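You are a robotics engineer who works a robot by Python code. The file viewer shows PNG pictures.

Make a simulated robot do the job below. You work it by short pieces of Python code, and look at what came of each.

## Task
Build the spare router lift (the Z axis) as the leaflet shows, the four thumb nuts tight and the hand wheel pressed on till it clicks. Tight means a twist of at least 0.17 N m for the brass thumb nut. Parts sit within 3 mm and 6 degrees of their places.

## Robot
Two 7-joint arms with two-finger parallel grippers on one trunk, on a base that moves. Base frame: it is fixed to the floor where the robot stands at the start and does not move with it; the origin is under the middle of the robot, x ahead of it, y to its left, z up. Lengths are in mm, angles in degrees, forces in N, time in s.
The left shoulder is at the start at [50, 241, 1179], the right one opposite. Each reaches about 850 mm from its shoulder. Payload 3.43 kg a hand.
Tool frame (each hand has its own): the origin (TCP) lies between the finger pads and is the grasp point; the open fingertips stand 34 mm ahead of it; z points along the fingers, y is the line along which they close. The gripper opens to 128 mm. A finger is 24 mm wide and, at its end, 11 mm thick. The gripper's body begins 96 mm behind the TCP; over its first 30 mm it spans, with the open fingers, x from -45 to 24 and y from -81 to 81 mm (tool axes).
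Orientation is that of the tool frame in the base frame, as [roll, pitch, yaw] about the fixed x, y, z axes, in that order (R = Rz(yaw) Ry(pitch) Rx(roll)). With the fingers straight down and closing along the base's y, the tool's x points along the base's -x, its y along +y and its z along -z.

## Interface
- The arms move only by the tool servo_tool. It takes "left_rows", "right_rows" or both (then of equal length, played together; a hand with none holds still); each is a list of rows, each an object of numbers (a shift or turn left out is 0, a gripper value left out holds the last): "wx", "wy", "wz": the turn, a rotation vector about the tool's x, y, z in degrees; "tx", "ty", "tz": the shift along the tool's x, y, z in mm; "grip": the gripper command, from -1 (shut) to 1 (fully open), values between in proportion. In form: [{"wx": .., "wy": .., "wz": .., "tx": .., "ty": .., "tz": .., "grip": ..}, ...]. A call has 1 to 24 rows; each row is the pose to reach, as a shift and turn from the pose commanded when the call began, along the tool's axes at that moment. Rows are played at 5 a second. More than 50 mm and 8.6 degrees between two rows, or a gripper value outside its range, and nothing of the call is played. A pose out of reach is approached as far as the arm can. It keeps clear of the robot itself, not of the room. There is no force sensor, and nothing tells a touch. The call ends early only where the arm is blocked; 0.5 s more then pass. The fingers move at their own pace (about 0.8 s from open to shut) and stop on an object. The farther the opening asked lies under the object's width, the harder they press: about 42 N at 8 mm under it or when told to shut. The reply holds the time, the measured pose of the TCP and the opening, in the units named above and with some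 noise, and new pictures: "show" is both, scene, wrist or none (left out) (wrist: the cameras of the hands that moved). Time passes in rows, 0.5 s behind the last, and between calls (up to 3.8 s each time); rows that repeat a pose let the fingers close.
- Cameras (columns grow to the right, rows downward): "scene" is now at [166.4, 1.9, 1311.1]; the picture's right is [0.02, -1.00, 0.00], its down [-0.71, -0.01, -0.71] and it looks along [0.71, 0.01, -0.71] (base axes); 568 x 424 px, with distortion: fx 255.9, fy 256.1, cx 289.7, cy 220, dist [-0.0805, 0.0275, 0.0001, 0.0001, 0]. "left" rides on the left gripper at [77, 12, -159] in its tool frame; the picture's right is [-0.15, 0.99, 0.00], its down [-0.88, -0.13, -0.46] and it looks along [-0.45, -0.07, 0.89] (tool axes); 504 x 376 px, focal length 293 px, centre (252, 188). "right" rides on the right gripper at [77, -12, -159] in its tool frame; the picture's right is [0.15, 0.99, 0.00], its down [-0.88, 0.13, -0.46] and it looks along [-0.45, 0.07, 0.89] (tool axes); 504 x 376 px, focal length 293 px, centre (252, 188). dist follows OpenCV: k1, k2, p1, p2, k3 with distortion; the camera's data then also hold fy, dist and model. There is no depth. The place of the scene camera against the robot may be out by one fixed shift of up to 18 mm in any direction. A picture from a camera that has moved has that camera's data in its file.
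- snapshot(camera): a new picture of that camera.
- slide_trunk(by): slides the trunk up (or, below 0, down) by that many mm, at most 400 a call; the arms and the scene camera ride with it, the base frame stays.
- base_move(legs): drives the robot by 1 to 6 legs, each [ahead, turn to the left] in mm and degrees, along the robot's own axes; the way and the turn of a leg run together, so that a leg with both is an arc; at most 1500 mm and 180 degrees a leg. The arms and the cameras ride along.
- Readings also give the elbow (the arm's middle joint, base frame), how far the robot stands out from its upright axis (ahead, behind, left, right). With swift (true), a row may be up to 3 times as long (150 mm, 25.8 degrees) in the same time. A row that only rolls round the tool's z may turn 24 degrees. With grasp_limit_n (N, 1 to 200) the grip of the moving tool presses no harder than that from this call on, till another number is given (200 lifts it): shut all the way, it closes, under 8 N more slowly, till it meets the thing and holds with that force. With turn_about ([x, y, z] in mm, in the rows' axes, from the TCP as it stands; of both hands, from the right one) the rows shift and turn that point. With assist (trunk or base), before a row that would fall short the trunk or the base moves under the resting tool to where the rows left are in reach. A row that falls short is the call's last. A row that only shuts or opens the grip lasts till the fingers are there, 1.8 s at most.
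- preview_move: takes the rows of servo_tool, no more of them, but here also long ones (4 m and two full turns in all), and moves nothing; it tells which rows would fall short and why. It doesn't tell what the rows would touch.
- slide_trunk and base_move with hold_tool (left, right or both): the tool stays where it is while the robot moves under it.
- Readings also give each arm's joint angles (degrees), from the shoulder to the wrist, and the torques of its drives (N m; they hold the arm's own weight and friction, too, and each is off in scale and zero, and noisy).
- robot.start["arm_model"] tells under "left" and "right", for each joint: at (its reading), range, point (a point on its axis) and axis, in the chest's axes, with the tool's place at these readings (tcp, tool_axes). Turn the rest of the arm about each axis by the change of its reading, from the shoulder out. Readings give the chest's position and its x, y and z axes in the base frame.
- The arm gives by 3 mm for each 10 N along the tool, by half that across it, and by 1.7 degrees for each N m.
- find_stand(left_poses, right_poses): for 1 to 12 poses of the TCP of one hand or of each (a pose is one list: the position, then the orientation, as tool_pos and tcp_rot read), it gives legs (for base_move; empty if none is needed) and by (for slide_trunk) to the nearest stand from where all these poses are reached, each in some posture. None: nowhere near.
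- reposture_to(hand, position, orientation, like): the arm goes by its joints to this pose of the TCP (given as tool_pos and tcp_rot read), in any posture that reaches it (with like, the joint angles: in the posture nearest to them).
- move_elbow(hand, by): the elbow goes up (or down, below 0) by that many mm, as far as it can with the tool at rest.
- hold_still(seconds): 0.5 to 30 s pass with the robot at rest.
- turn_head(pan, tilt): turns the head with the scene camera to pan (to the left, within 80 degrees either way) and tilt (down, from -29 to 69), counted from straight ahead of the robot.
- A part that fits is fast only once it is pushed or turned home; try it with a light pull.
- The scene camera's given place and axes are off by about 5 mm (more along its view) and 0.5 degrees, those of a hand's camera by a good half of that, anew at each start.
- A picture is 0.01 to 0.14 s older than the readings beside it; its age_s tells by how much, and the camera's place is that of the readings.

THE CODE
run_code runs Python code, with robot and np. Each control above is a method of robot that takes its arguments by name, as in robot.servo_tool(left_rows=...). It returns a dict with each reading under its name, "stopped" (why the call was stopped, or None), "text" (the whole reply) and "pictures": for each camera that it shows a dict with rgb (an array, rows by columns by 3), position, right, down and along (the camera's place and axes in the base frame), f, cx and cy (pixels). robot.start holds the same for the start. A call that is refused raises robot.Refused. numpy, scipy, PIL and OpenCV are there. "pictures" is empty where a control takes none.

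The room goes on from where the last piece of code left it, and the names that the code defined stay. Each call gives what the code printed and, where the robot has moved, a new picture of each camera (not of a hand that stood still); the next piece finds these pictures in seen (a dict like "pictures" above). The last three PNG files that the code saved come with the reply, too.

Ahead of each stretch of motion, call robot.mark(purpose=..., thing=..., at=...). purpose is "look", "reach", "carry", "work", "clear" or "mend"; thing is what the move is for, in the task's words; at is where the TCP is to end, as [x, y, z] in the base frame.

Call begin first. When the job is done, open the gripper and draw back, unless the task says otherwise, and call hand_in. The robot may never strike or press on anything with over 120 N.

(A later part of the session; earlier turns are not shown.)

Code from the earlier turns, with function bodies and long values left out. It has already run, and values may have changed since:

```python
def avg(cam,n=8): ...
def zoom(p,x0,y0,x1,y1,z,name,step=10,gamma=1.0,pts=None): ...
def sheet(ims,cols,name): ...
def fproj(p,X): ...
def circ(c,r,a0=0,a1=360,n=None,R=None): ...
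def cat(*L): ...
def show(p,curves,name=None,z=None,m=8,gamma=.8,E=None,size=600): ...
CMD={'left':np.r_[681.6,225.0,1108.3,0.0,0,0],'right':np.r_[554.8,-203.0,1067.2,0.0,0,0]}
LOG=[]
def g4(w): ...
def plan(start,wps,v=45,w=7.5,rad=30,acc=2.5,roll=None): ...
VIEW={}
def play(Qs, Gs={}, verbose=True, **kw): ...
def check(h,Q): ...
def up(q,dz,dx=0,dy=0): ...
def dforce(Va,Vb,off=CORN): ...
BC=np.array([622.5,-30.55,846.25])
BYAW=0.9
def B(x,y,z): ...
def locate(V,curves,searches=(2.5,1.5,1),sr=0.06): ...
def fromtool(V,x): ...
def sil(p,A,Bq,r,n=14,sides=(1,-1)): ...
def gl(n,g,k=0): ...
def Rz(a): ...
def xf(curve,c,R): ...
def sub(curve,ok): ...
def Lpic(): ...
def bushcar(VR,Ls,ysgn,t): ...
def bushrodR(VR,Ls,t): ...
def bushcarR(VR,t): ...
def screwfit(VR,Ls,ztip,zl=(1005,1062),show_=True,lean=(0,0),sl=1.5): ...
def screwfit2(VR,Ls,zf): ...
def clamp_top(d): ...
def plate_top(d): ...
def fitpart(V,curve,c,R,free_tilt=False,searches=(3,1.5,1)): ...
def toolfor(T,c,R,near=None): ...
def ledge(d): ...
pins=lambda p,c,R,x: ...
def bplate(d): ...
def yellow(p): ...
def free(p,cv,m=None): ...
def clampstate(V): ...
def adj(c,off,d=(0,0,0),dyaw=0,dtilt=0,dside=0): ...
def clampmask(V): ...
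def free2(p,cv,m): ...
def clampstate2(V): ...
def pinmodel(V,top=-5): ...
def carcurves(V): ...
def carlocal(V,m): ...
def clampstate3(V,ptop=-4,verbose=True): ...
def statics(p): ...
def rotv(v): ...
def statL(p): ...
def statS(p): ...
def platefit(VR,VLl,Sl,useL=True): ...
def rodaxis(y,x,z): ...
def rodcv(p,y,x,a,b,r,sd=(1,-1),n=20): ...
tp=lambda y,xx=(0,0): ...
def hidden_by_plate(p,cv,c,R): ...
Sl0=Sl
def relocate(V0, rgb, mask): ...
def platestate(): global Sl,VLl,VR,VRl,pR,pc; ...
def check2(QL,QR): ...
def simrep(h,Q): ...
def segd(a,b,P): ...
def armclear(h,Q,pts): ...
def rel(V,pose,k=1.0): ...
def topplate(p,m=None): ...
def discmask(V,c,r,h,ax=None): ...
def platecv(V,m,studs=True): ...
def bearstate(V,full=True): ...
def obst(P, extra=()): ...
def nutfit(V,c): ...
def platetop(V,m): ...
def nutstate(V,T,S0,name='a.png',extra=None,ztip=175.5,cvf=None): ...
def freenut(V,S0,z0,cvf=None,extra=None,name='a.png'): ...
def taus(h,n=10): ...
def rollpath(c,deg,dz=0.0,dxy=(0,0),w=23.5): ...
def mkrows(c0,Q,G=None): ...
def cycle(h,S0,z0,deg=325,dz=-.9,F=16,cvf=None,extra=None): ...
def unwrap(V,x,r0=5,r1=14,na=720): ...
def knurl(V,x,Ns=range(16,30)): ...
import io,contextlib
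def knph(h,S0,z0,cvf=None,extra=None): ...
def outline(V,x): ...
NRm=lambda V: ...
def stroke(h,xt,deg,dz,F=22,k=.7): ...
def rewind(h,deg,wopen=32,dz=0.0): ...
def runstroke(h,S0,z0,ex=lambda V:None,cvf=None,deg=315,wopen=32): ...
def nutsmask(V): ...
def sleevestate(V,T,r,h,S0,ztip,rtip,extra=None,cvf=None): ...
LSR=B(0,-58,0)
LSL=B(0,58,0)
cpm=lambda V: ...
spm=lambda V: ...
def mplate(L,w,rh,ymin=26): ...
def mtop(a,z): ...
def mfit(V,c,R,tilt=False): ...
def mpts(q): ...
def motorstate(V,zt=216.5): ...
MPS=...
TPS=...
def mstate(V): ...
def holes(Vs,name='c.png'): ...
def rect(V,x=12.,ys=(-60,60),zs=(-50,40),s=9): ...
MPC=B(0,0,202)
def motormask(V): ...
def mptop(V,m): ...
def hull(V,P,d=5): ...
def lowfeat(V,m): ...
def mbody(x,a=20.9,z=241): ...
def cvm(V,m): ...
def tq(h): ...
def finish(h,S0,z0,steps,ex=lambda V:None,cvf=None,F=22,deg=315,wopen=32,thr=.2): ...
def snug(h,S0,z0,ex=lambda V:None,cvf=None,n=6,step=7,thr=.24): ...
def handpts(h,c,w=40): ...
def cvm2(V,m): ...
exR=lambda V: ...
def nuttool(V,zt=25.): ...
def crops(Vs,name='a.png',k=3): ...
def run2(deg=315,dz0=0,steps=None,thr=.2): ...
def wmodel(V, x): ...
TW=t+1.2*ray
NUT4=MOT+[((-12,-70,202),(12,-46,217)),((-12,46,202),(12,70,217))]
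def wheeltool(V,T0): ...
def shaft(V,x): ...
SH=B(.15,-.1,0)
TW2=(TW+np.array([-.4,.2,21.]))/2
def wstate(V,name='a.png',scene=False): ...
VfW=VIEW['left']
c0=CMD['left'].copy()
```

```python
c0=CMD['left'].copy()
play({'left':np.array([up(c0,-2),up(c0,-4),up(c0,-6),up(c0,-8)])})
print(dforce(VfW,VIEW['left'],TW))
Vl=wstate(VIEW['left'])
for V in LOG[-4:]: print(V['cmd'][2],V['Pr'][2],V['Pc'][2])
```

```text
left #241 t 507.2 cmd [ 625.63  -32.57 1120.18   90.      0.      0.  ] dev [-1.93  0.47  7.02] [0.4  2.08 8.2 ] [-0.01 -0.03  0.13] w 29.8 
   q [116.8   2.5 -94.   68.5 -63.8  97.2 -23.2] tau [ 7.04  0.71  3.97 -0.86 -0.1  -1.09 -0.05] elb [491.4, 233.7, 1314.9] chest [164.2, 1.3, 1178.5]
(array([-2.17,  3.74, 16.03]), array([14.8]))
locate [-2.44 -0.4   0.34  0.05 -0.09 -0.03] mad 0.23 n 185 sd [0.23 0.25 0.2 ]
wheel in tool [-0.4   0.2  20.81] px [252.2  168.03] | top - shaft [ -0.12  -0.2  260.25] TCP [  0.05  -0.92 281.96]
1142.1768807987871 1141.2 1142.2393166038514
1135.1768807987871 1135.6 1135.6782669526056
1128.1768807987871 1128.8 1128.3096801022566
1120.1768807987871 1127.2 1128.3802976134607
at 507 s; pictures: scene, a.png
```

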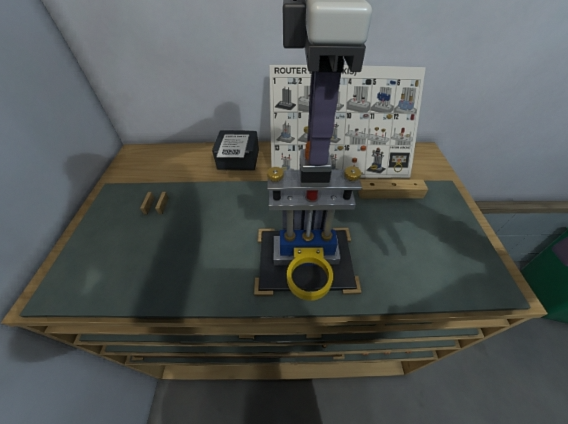

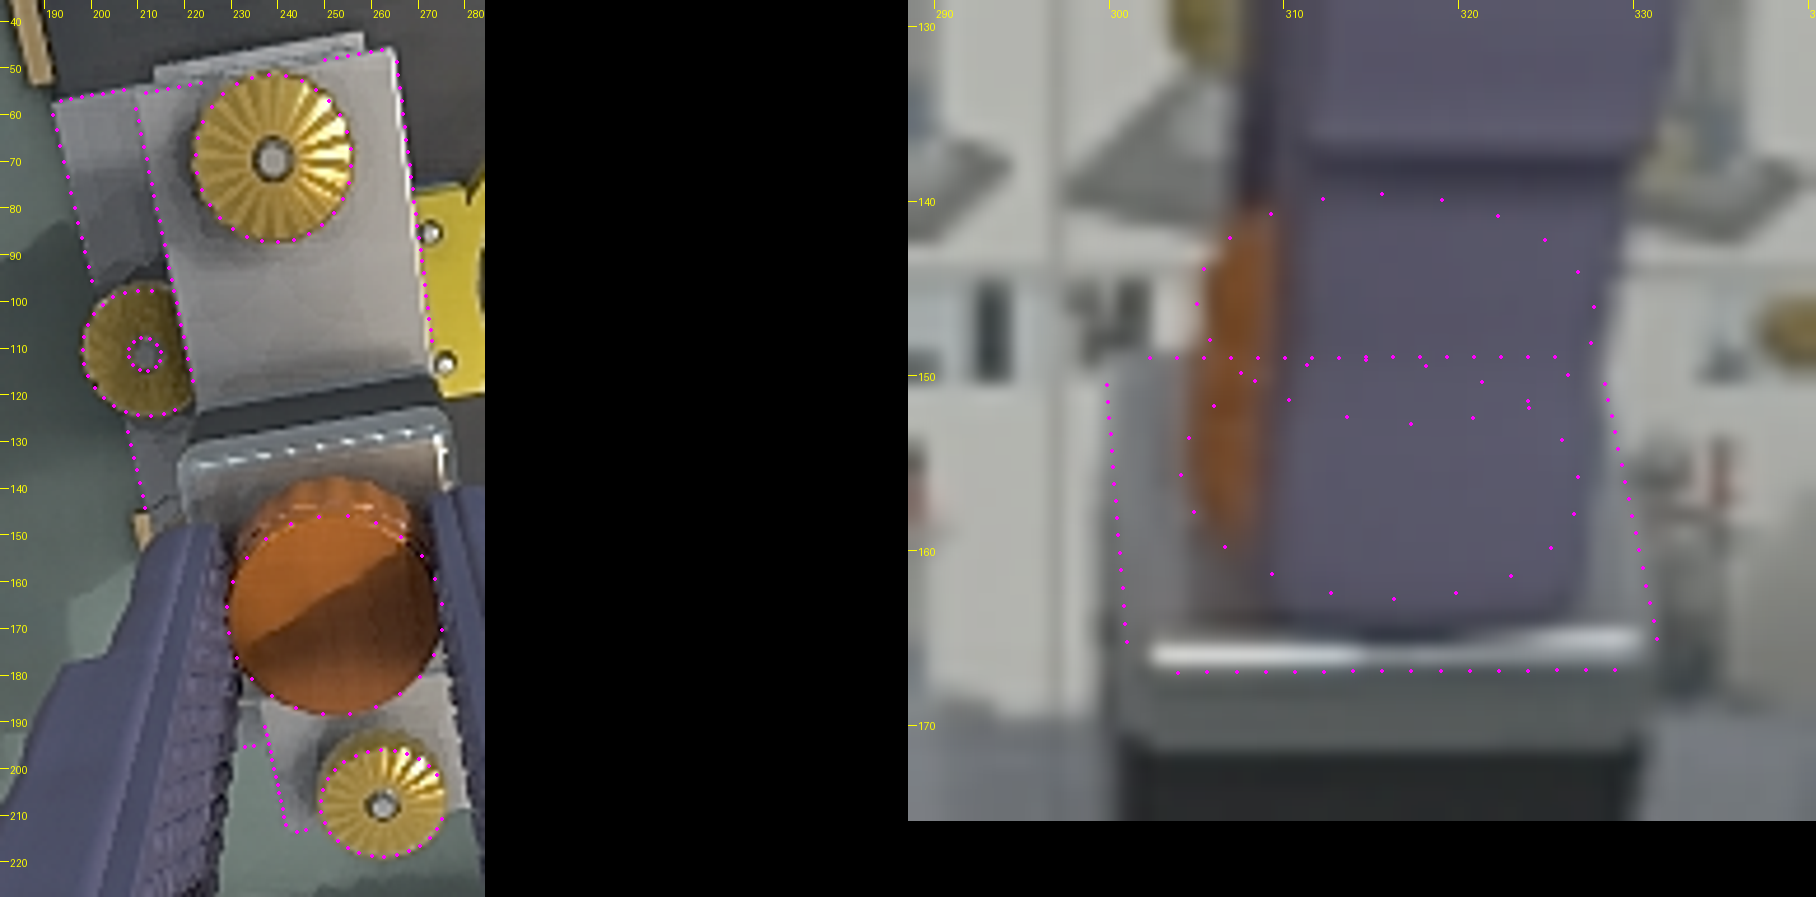

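```python
c0=CMD['left'].copy()
play({'left':np.array([up(c0,-2),up(c0,-4),up(c0,-5.5),up(c0,-7)])})
print(dforce(VfW,VIEW['left'],TW))
Vl=wstate(VIEW['left'])
for V in LOG[-4:]: print(V['cmd'][2],V['Pr'][2],V['Pc'][2])
```

```text
left #242 t 508.1 cmd [ 625.63  -32.57 1113.18   90.      0.      0.  ] dev [-2.13  0.47 13.92] [ 0.31  1.45 14.92] [ 0.18 -0.2  -0.31] w 29.8 
   q [116.8   2.7 -94.   69.  -64.1  96.9 -22.8] tau [ 1.5  -0.76 -0.96  1.43  0.36 -0.82  0.09] elb [493.0, 235.1, 1317.3] chest [163.7, 1.3, 1178.6]
(array([-0.46,  3.15, 31.65]), array([30.78]))
locate [-2.68  0.23  0.15  0.06 -0.1  -0.08] mad 0.27 n 187 sd [0.24 0.27 0.2 ]
wheel in tool [-0.57  0.17 21.2 ] px [252.19 168.04] | top - shaft [ -0.25   0.07 259.88] TCP [ -0.25  -0.59 281.59]
1135.1768807987871 1135.6 1135.6782669526056
1128.1768807987871 1128.8 1128.3096801022566
1120.1768807987871 1127.2 1128.3802976134607
1113.1768807987871 1127.1 1128.099682790206
at 508 s; pictures: scene, a.png
```

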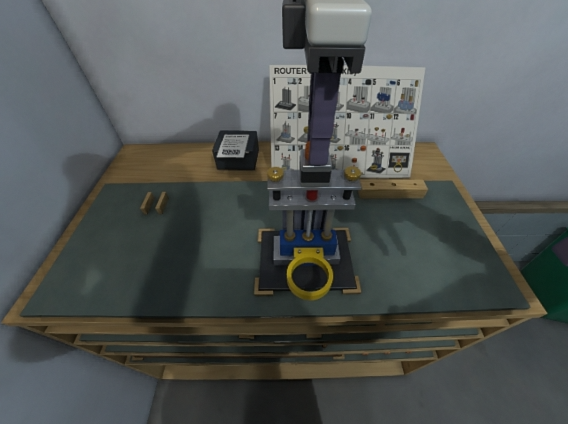

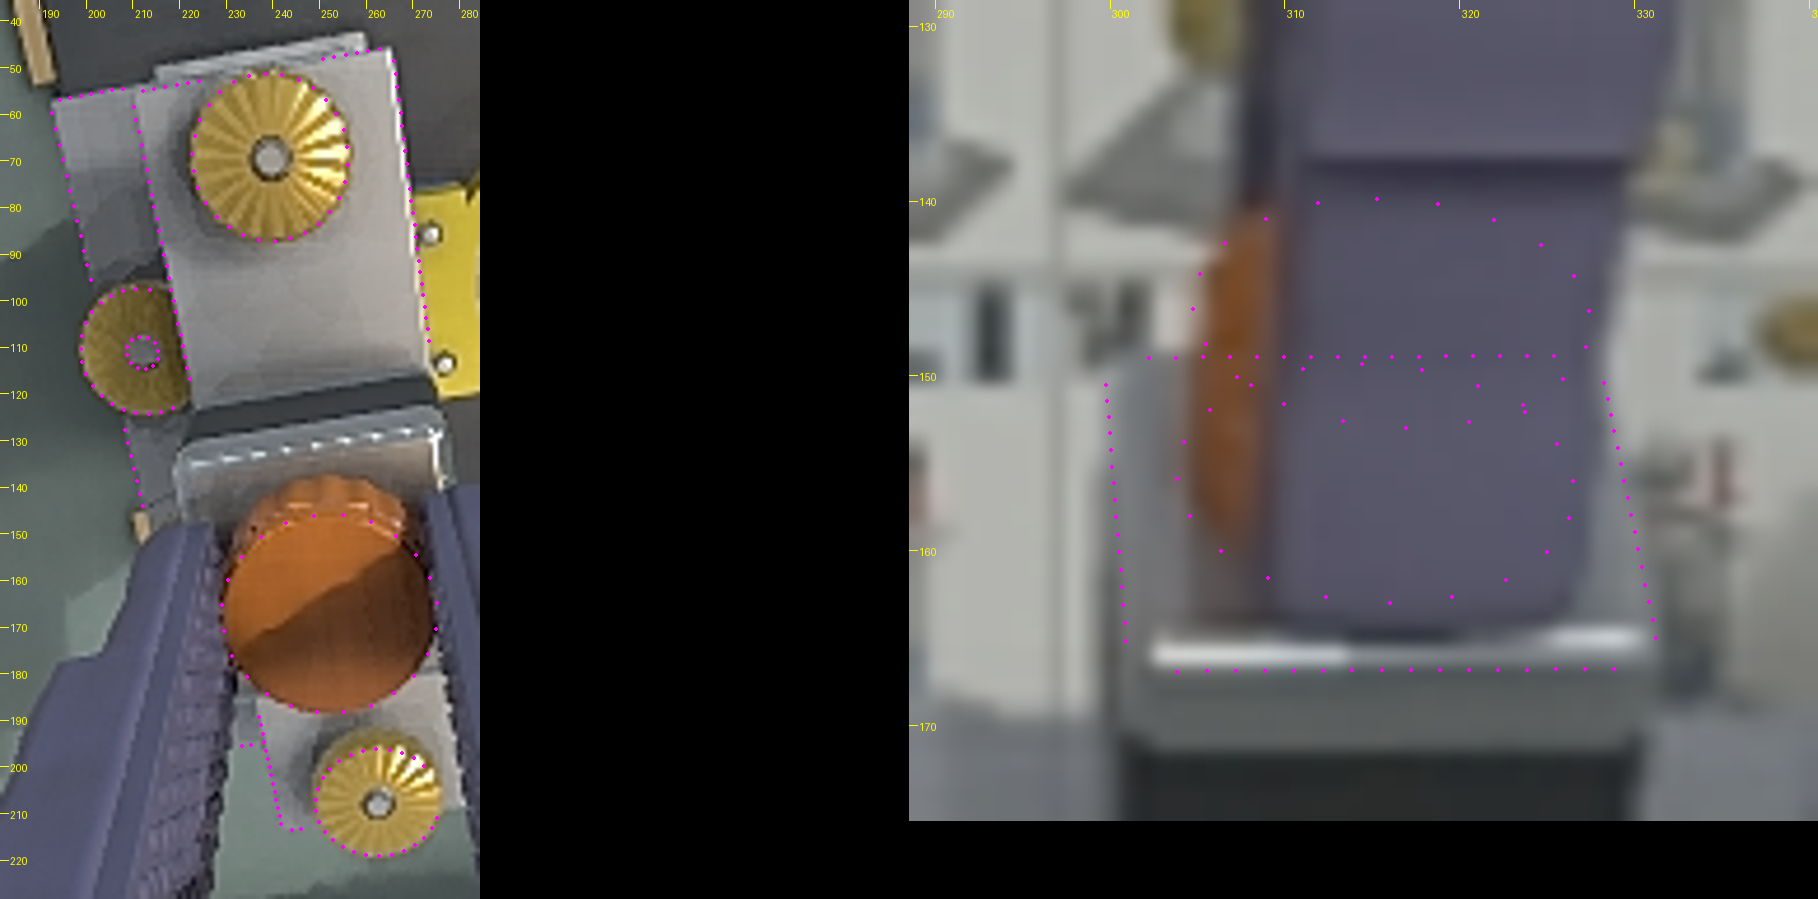

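```python
c0=CMD['left'].copy()
robot.mark(purpose='work',thing='hand wheel: light pull to check it',at=list(up(c0,16.5)[:3].round(1)))
play({'left':np.array([up(c0,4),up(c0,9),up(c0,13),up(c0,15),up(c0,16.6)])})
print(dforce(VfW,VIEW['left'],TW))
Vl=wstate(VIEW['left'])
for V in LOG[-4:]: print(V['cmd'][2],V['Pr'][2],V['Pc'][2])
```

```text
left #243 t 509.4 cmd [ 625.63  -32.57 1129.78   90.      0.      0.  ] dev [-1.93  0.37 -2.68] [-1.15  1.13 -0.98] [ 0.01 -0.01 -0.11] w 29.8 
   q [117.    2.7 -93.9  69.1 -64.   97.1 -22.7] tau [14.97  1.99 10.53 -3.1   0.01 -0.62 -0.13] elb [493.5, 237.3, 1318.0] chest [162.6, -0.7, 1177.5]
(array([-0.76,  2.75, -5.69]), array([-6.48]))
locate [-1.8   0.5  -0.09  0.02 -0.14 -0.  ] mad 0.27 n 190 sd [0.24 0.26 0.19]
wheel in tool [-0.48  0.16 20.92] px [252.16 168.09] | top - shaft [ -0.05   0.08 259.94] TCP [  0.01  -0.63 281.65]
1128.1768807987871 1128.8 1128.3096801022566
1120.1768807987871 1127.2 1128.3802976134607
1113.1768807987871 1127.1 1128.099682790206
1129.776880798787 1127.1 1128.7960492939812
at 509 s; pictures: scene, a.png
```

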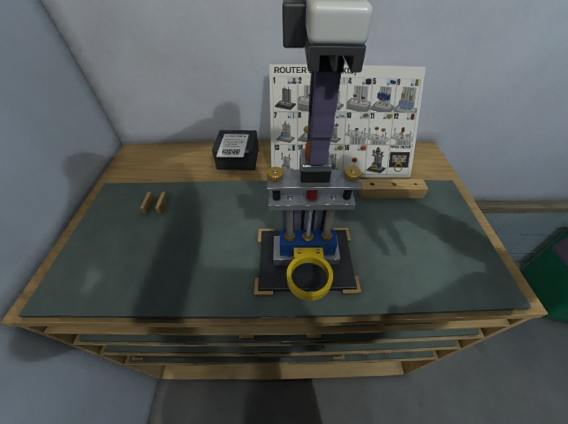

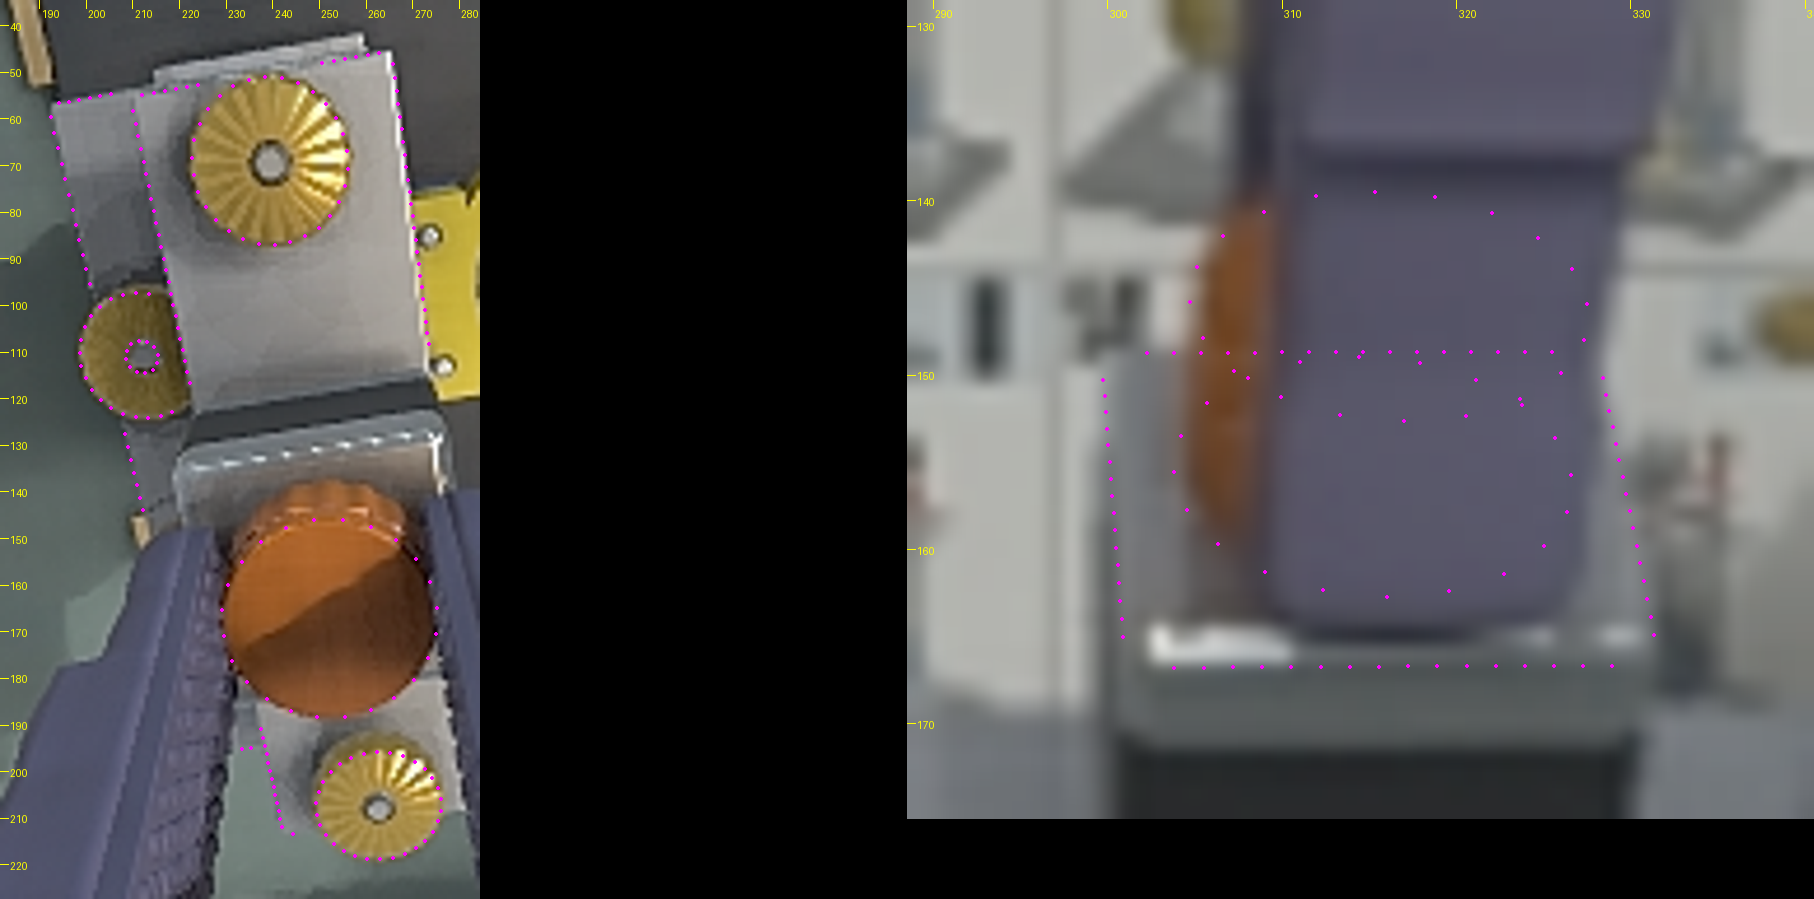

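```python
c0=CMD['left'].copy();c1=up(c0,-2.4,0,.6)
pe=np.r_[500,250,1140,60,0,0]
Q=np.vstack([c1,c1,plan(c1,[up(c1,48),np.r_[580,110,1170,80,0,0],pe],rad=[15,60])])
simrep('left',Q)
FIN=NUT4+[((-16,-16,242),(16,16,260))]
print([round(obst(handpts('left',c,56),FIN)) for c in Q])
assert check('left',Q)
robot.mark(purpose='clear',thing='hand wheel',at=list(pe[:3]))
play({'left':Q},{'left':gl(len(Q),g4(60),0)},grasp_limit_n=200)
S=dict(Sl0);S['rgb']=avg('scene',20)['rgb']
S=locate(S,[TPS,sub(statS(S),statS(S)[0][:,2]<BC[2]+140),sil(S,LSL+[0,0,166],LSL+[0,0,184],6.5,6),sil(S,LSR+[0,0,166],LSR+[0,0,184],6.5,6)],sr=.1)
zoom(S,245,125,385,310,7,'a.png',gamma=.75)
show(S,[circ(B(0,0,259),15.4,n=20),circ(B(0,0,243),15.9,n=20),circ(LSL+[0,0,216],11.9,n=16),circ(LSR+[0,0,216],11.9,n=16),xf(MPS,MPC,Rz(BYAW))],'b.png',size=1200,m=10,gamma=.75)
```

```text
left q end [120.  59. -85. 118. -60. 109. -55.] qmin [117.   1. -94.  63. -64.  97. -55.] qmax [121.  59. -85. 118. -60. 109. -23.] err 0.0 elbow end [ 365.  497. 1269.] max|y| 497.0
[6, 6, 9, 22, 34, 49, 76, 90, 112, 142, 174, 196, 203]
left #244 t 512.4 cmd [ 500.  250. 1140.   60.    0.    0.] dev [-0.6  1.7  0.8] [-1.62  2.18 -0.79] [ 0.03 -0.37  0.05] w 59.8 
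   q [120.4  59.8 -84.8 118.3 -59.9 109.1 -55.2] tau [ 8.47 -1.91  7.42 -2.   -0.09  0.08  0.05] elb [364.7, 499.0, 1268.9] chest [162.6, -1.0, 1177.5]
locate [-1.49 -1.1   0.94  0.17 -0.08 -0.02] mad 0.18 n 237 sd [0.51 0.48 0.32]
at 512 s; pictures: scene, left, a.png, b.png
```

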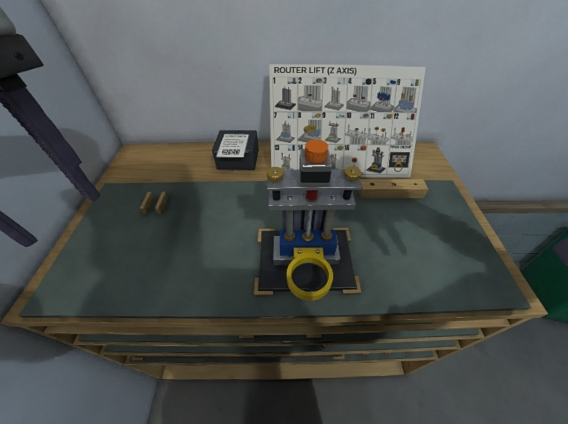

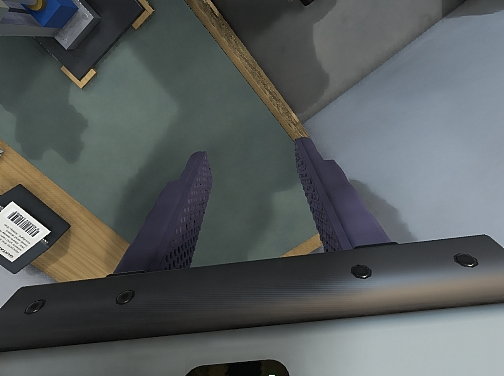

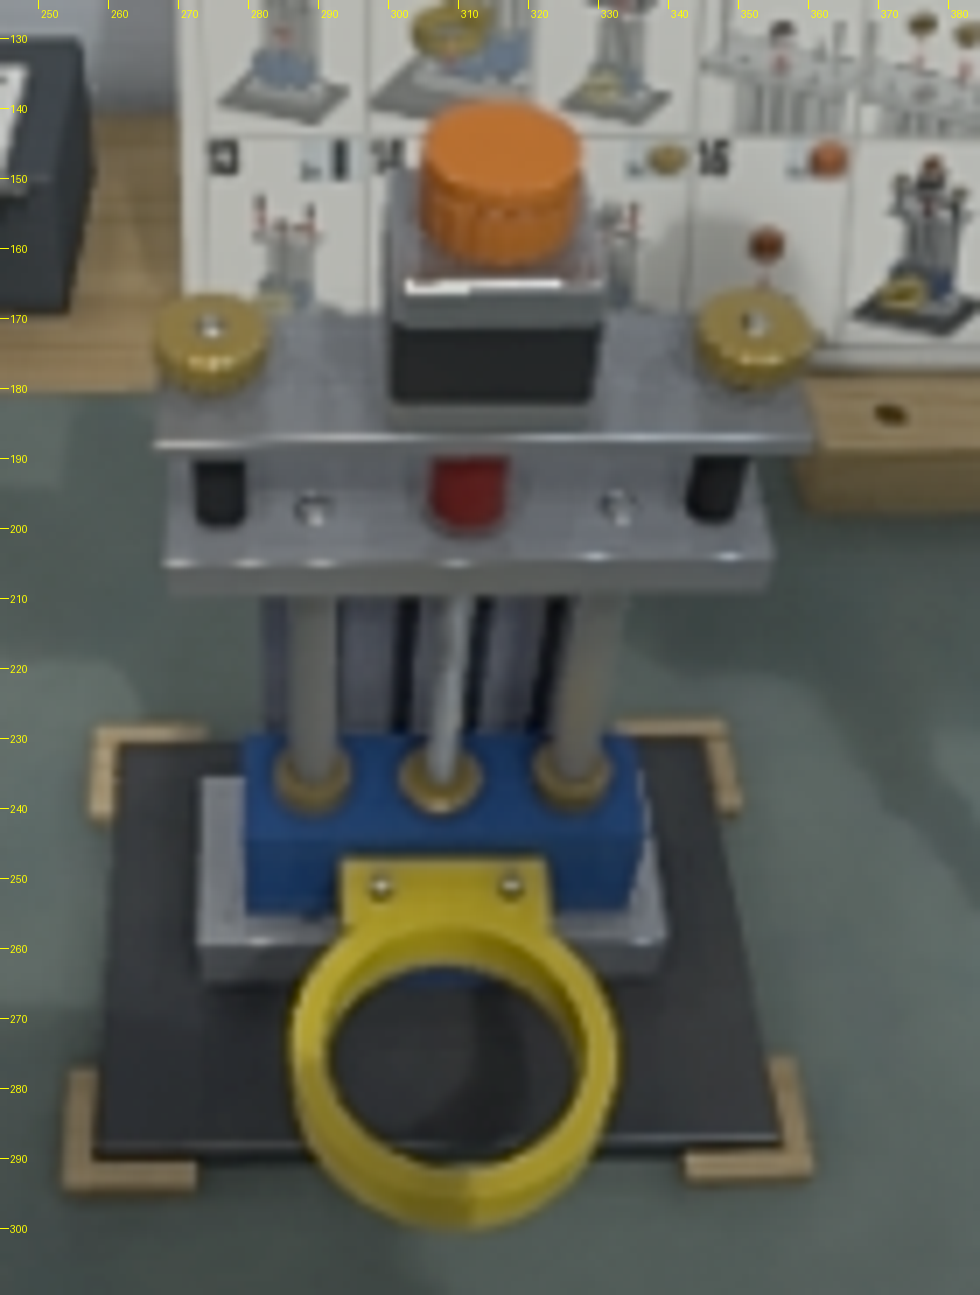

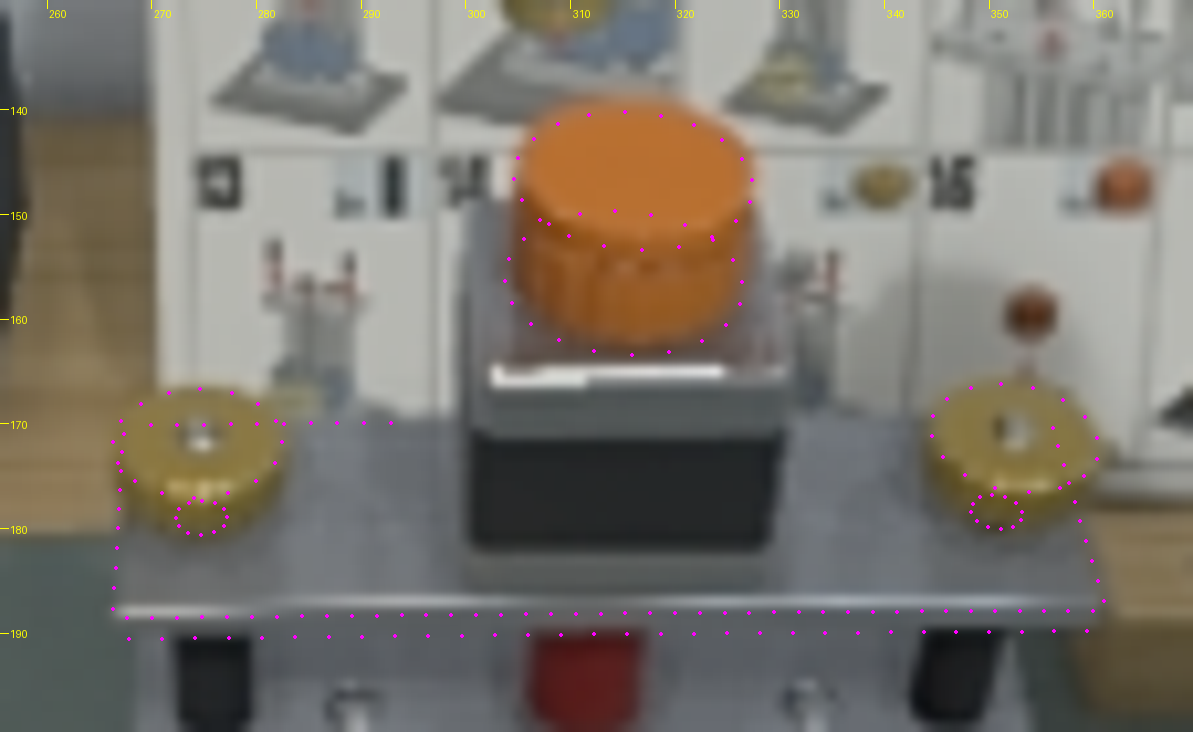

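Request:
hand_in()

```text
Handed in.
```

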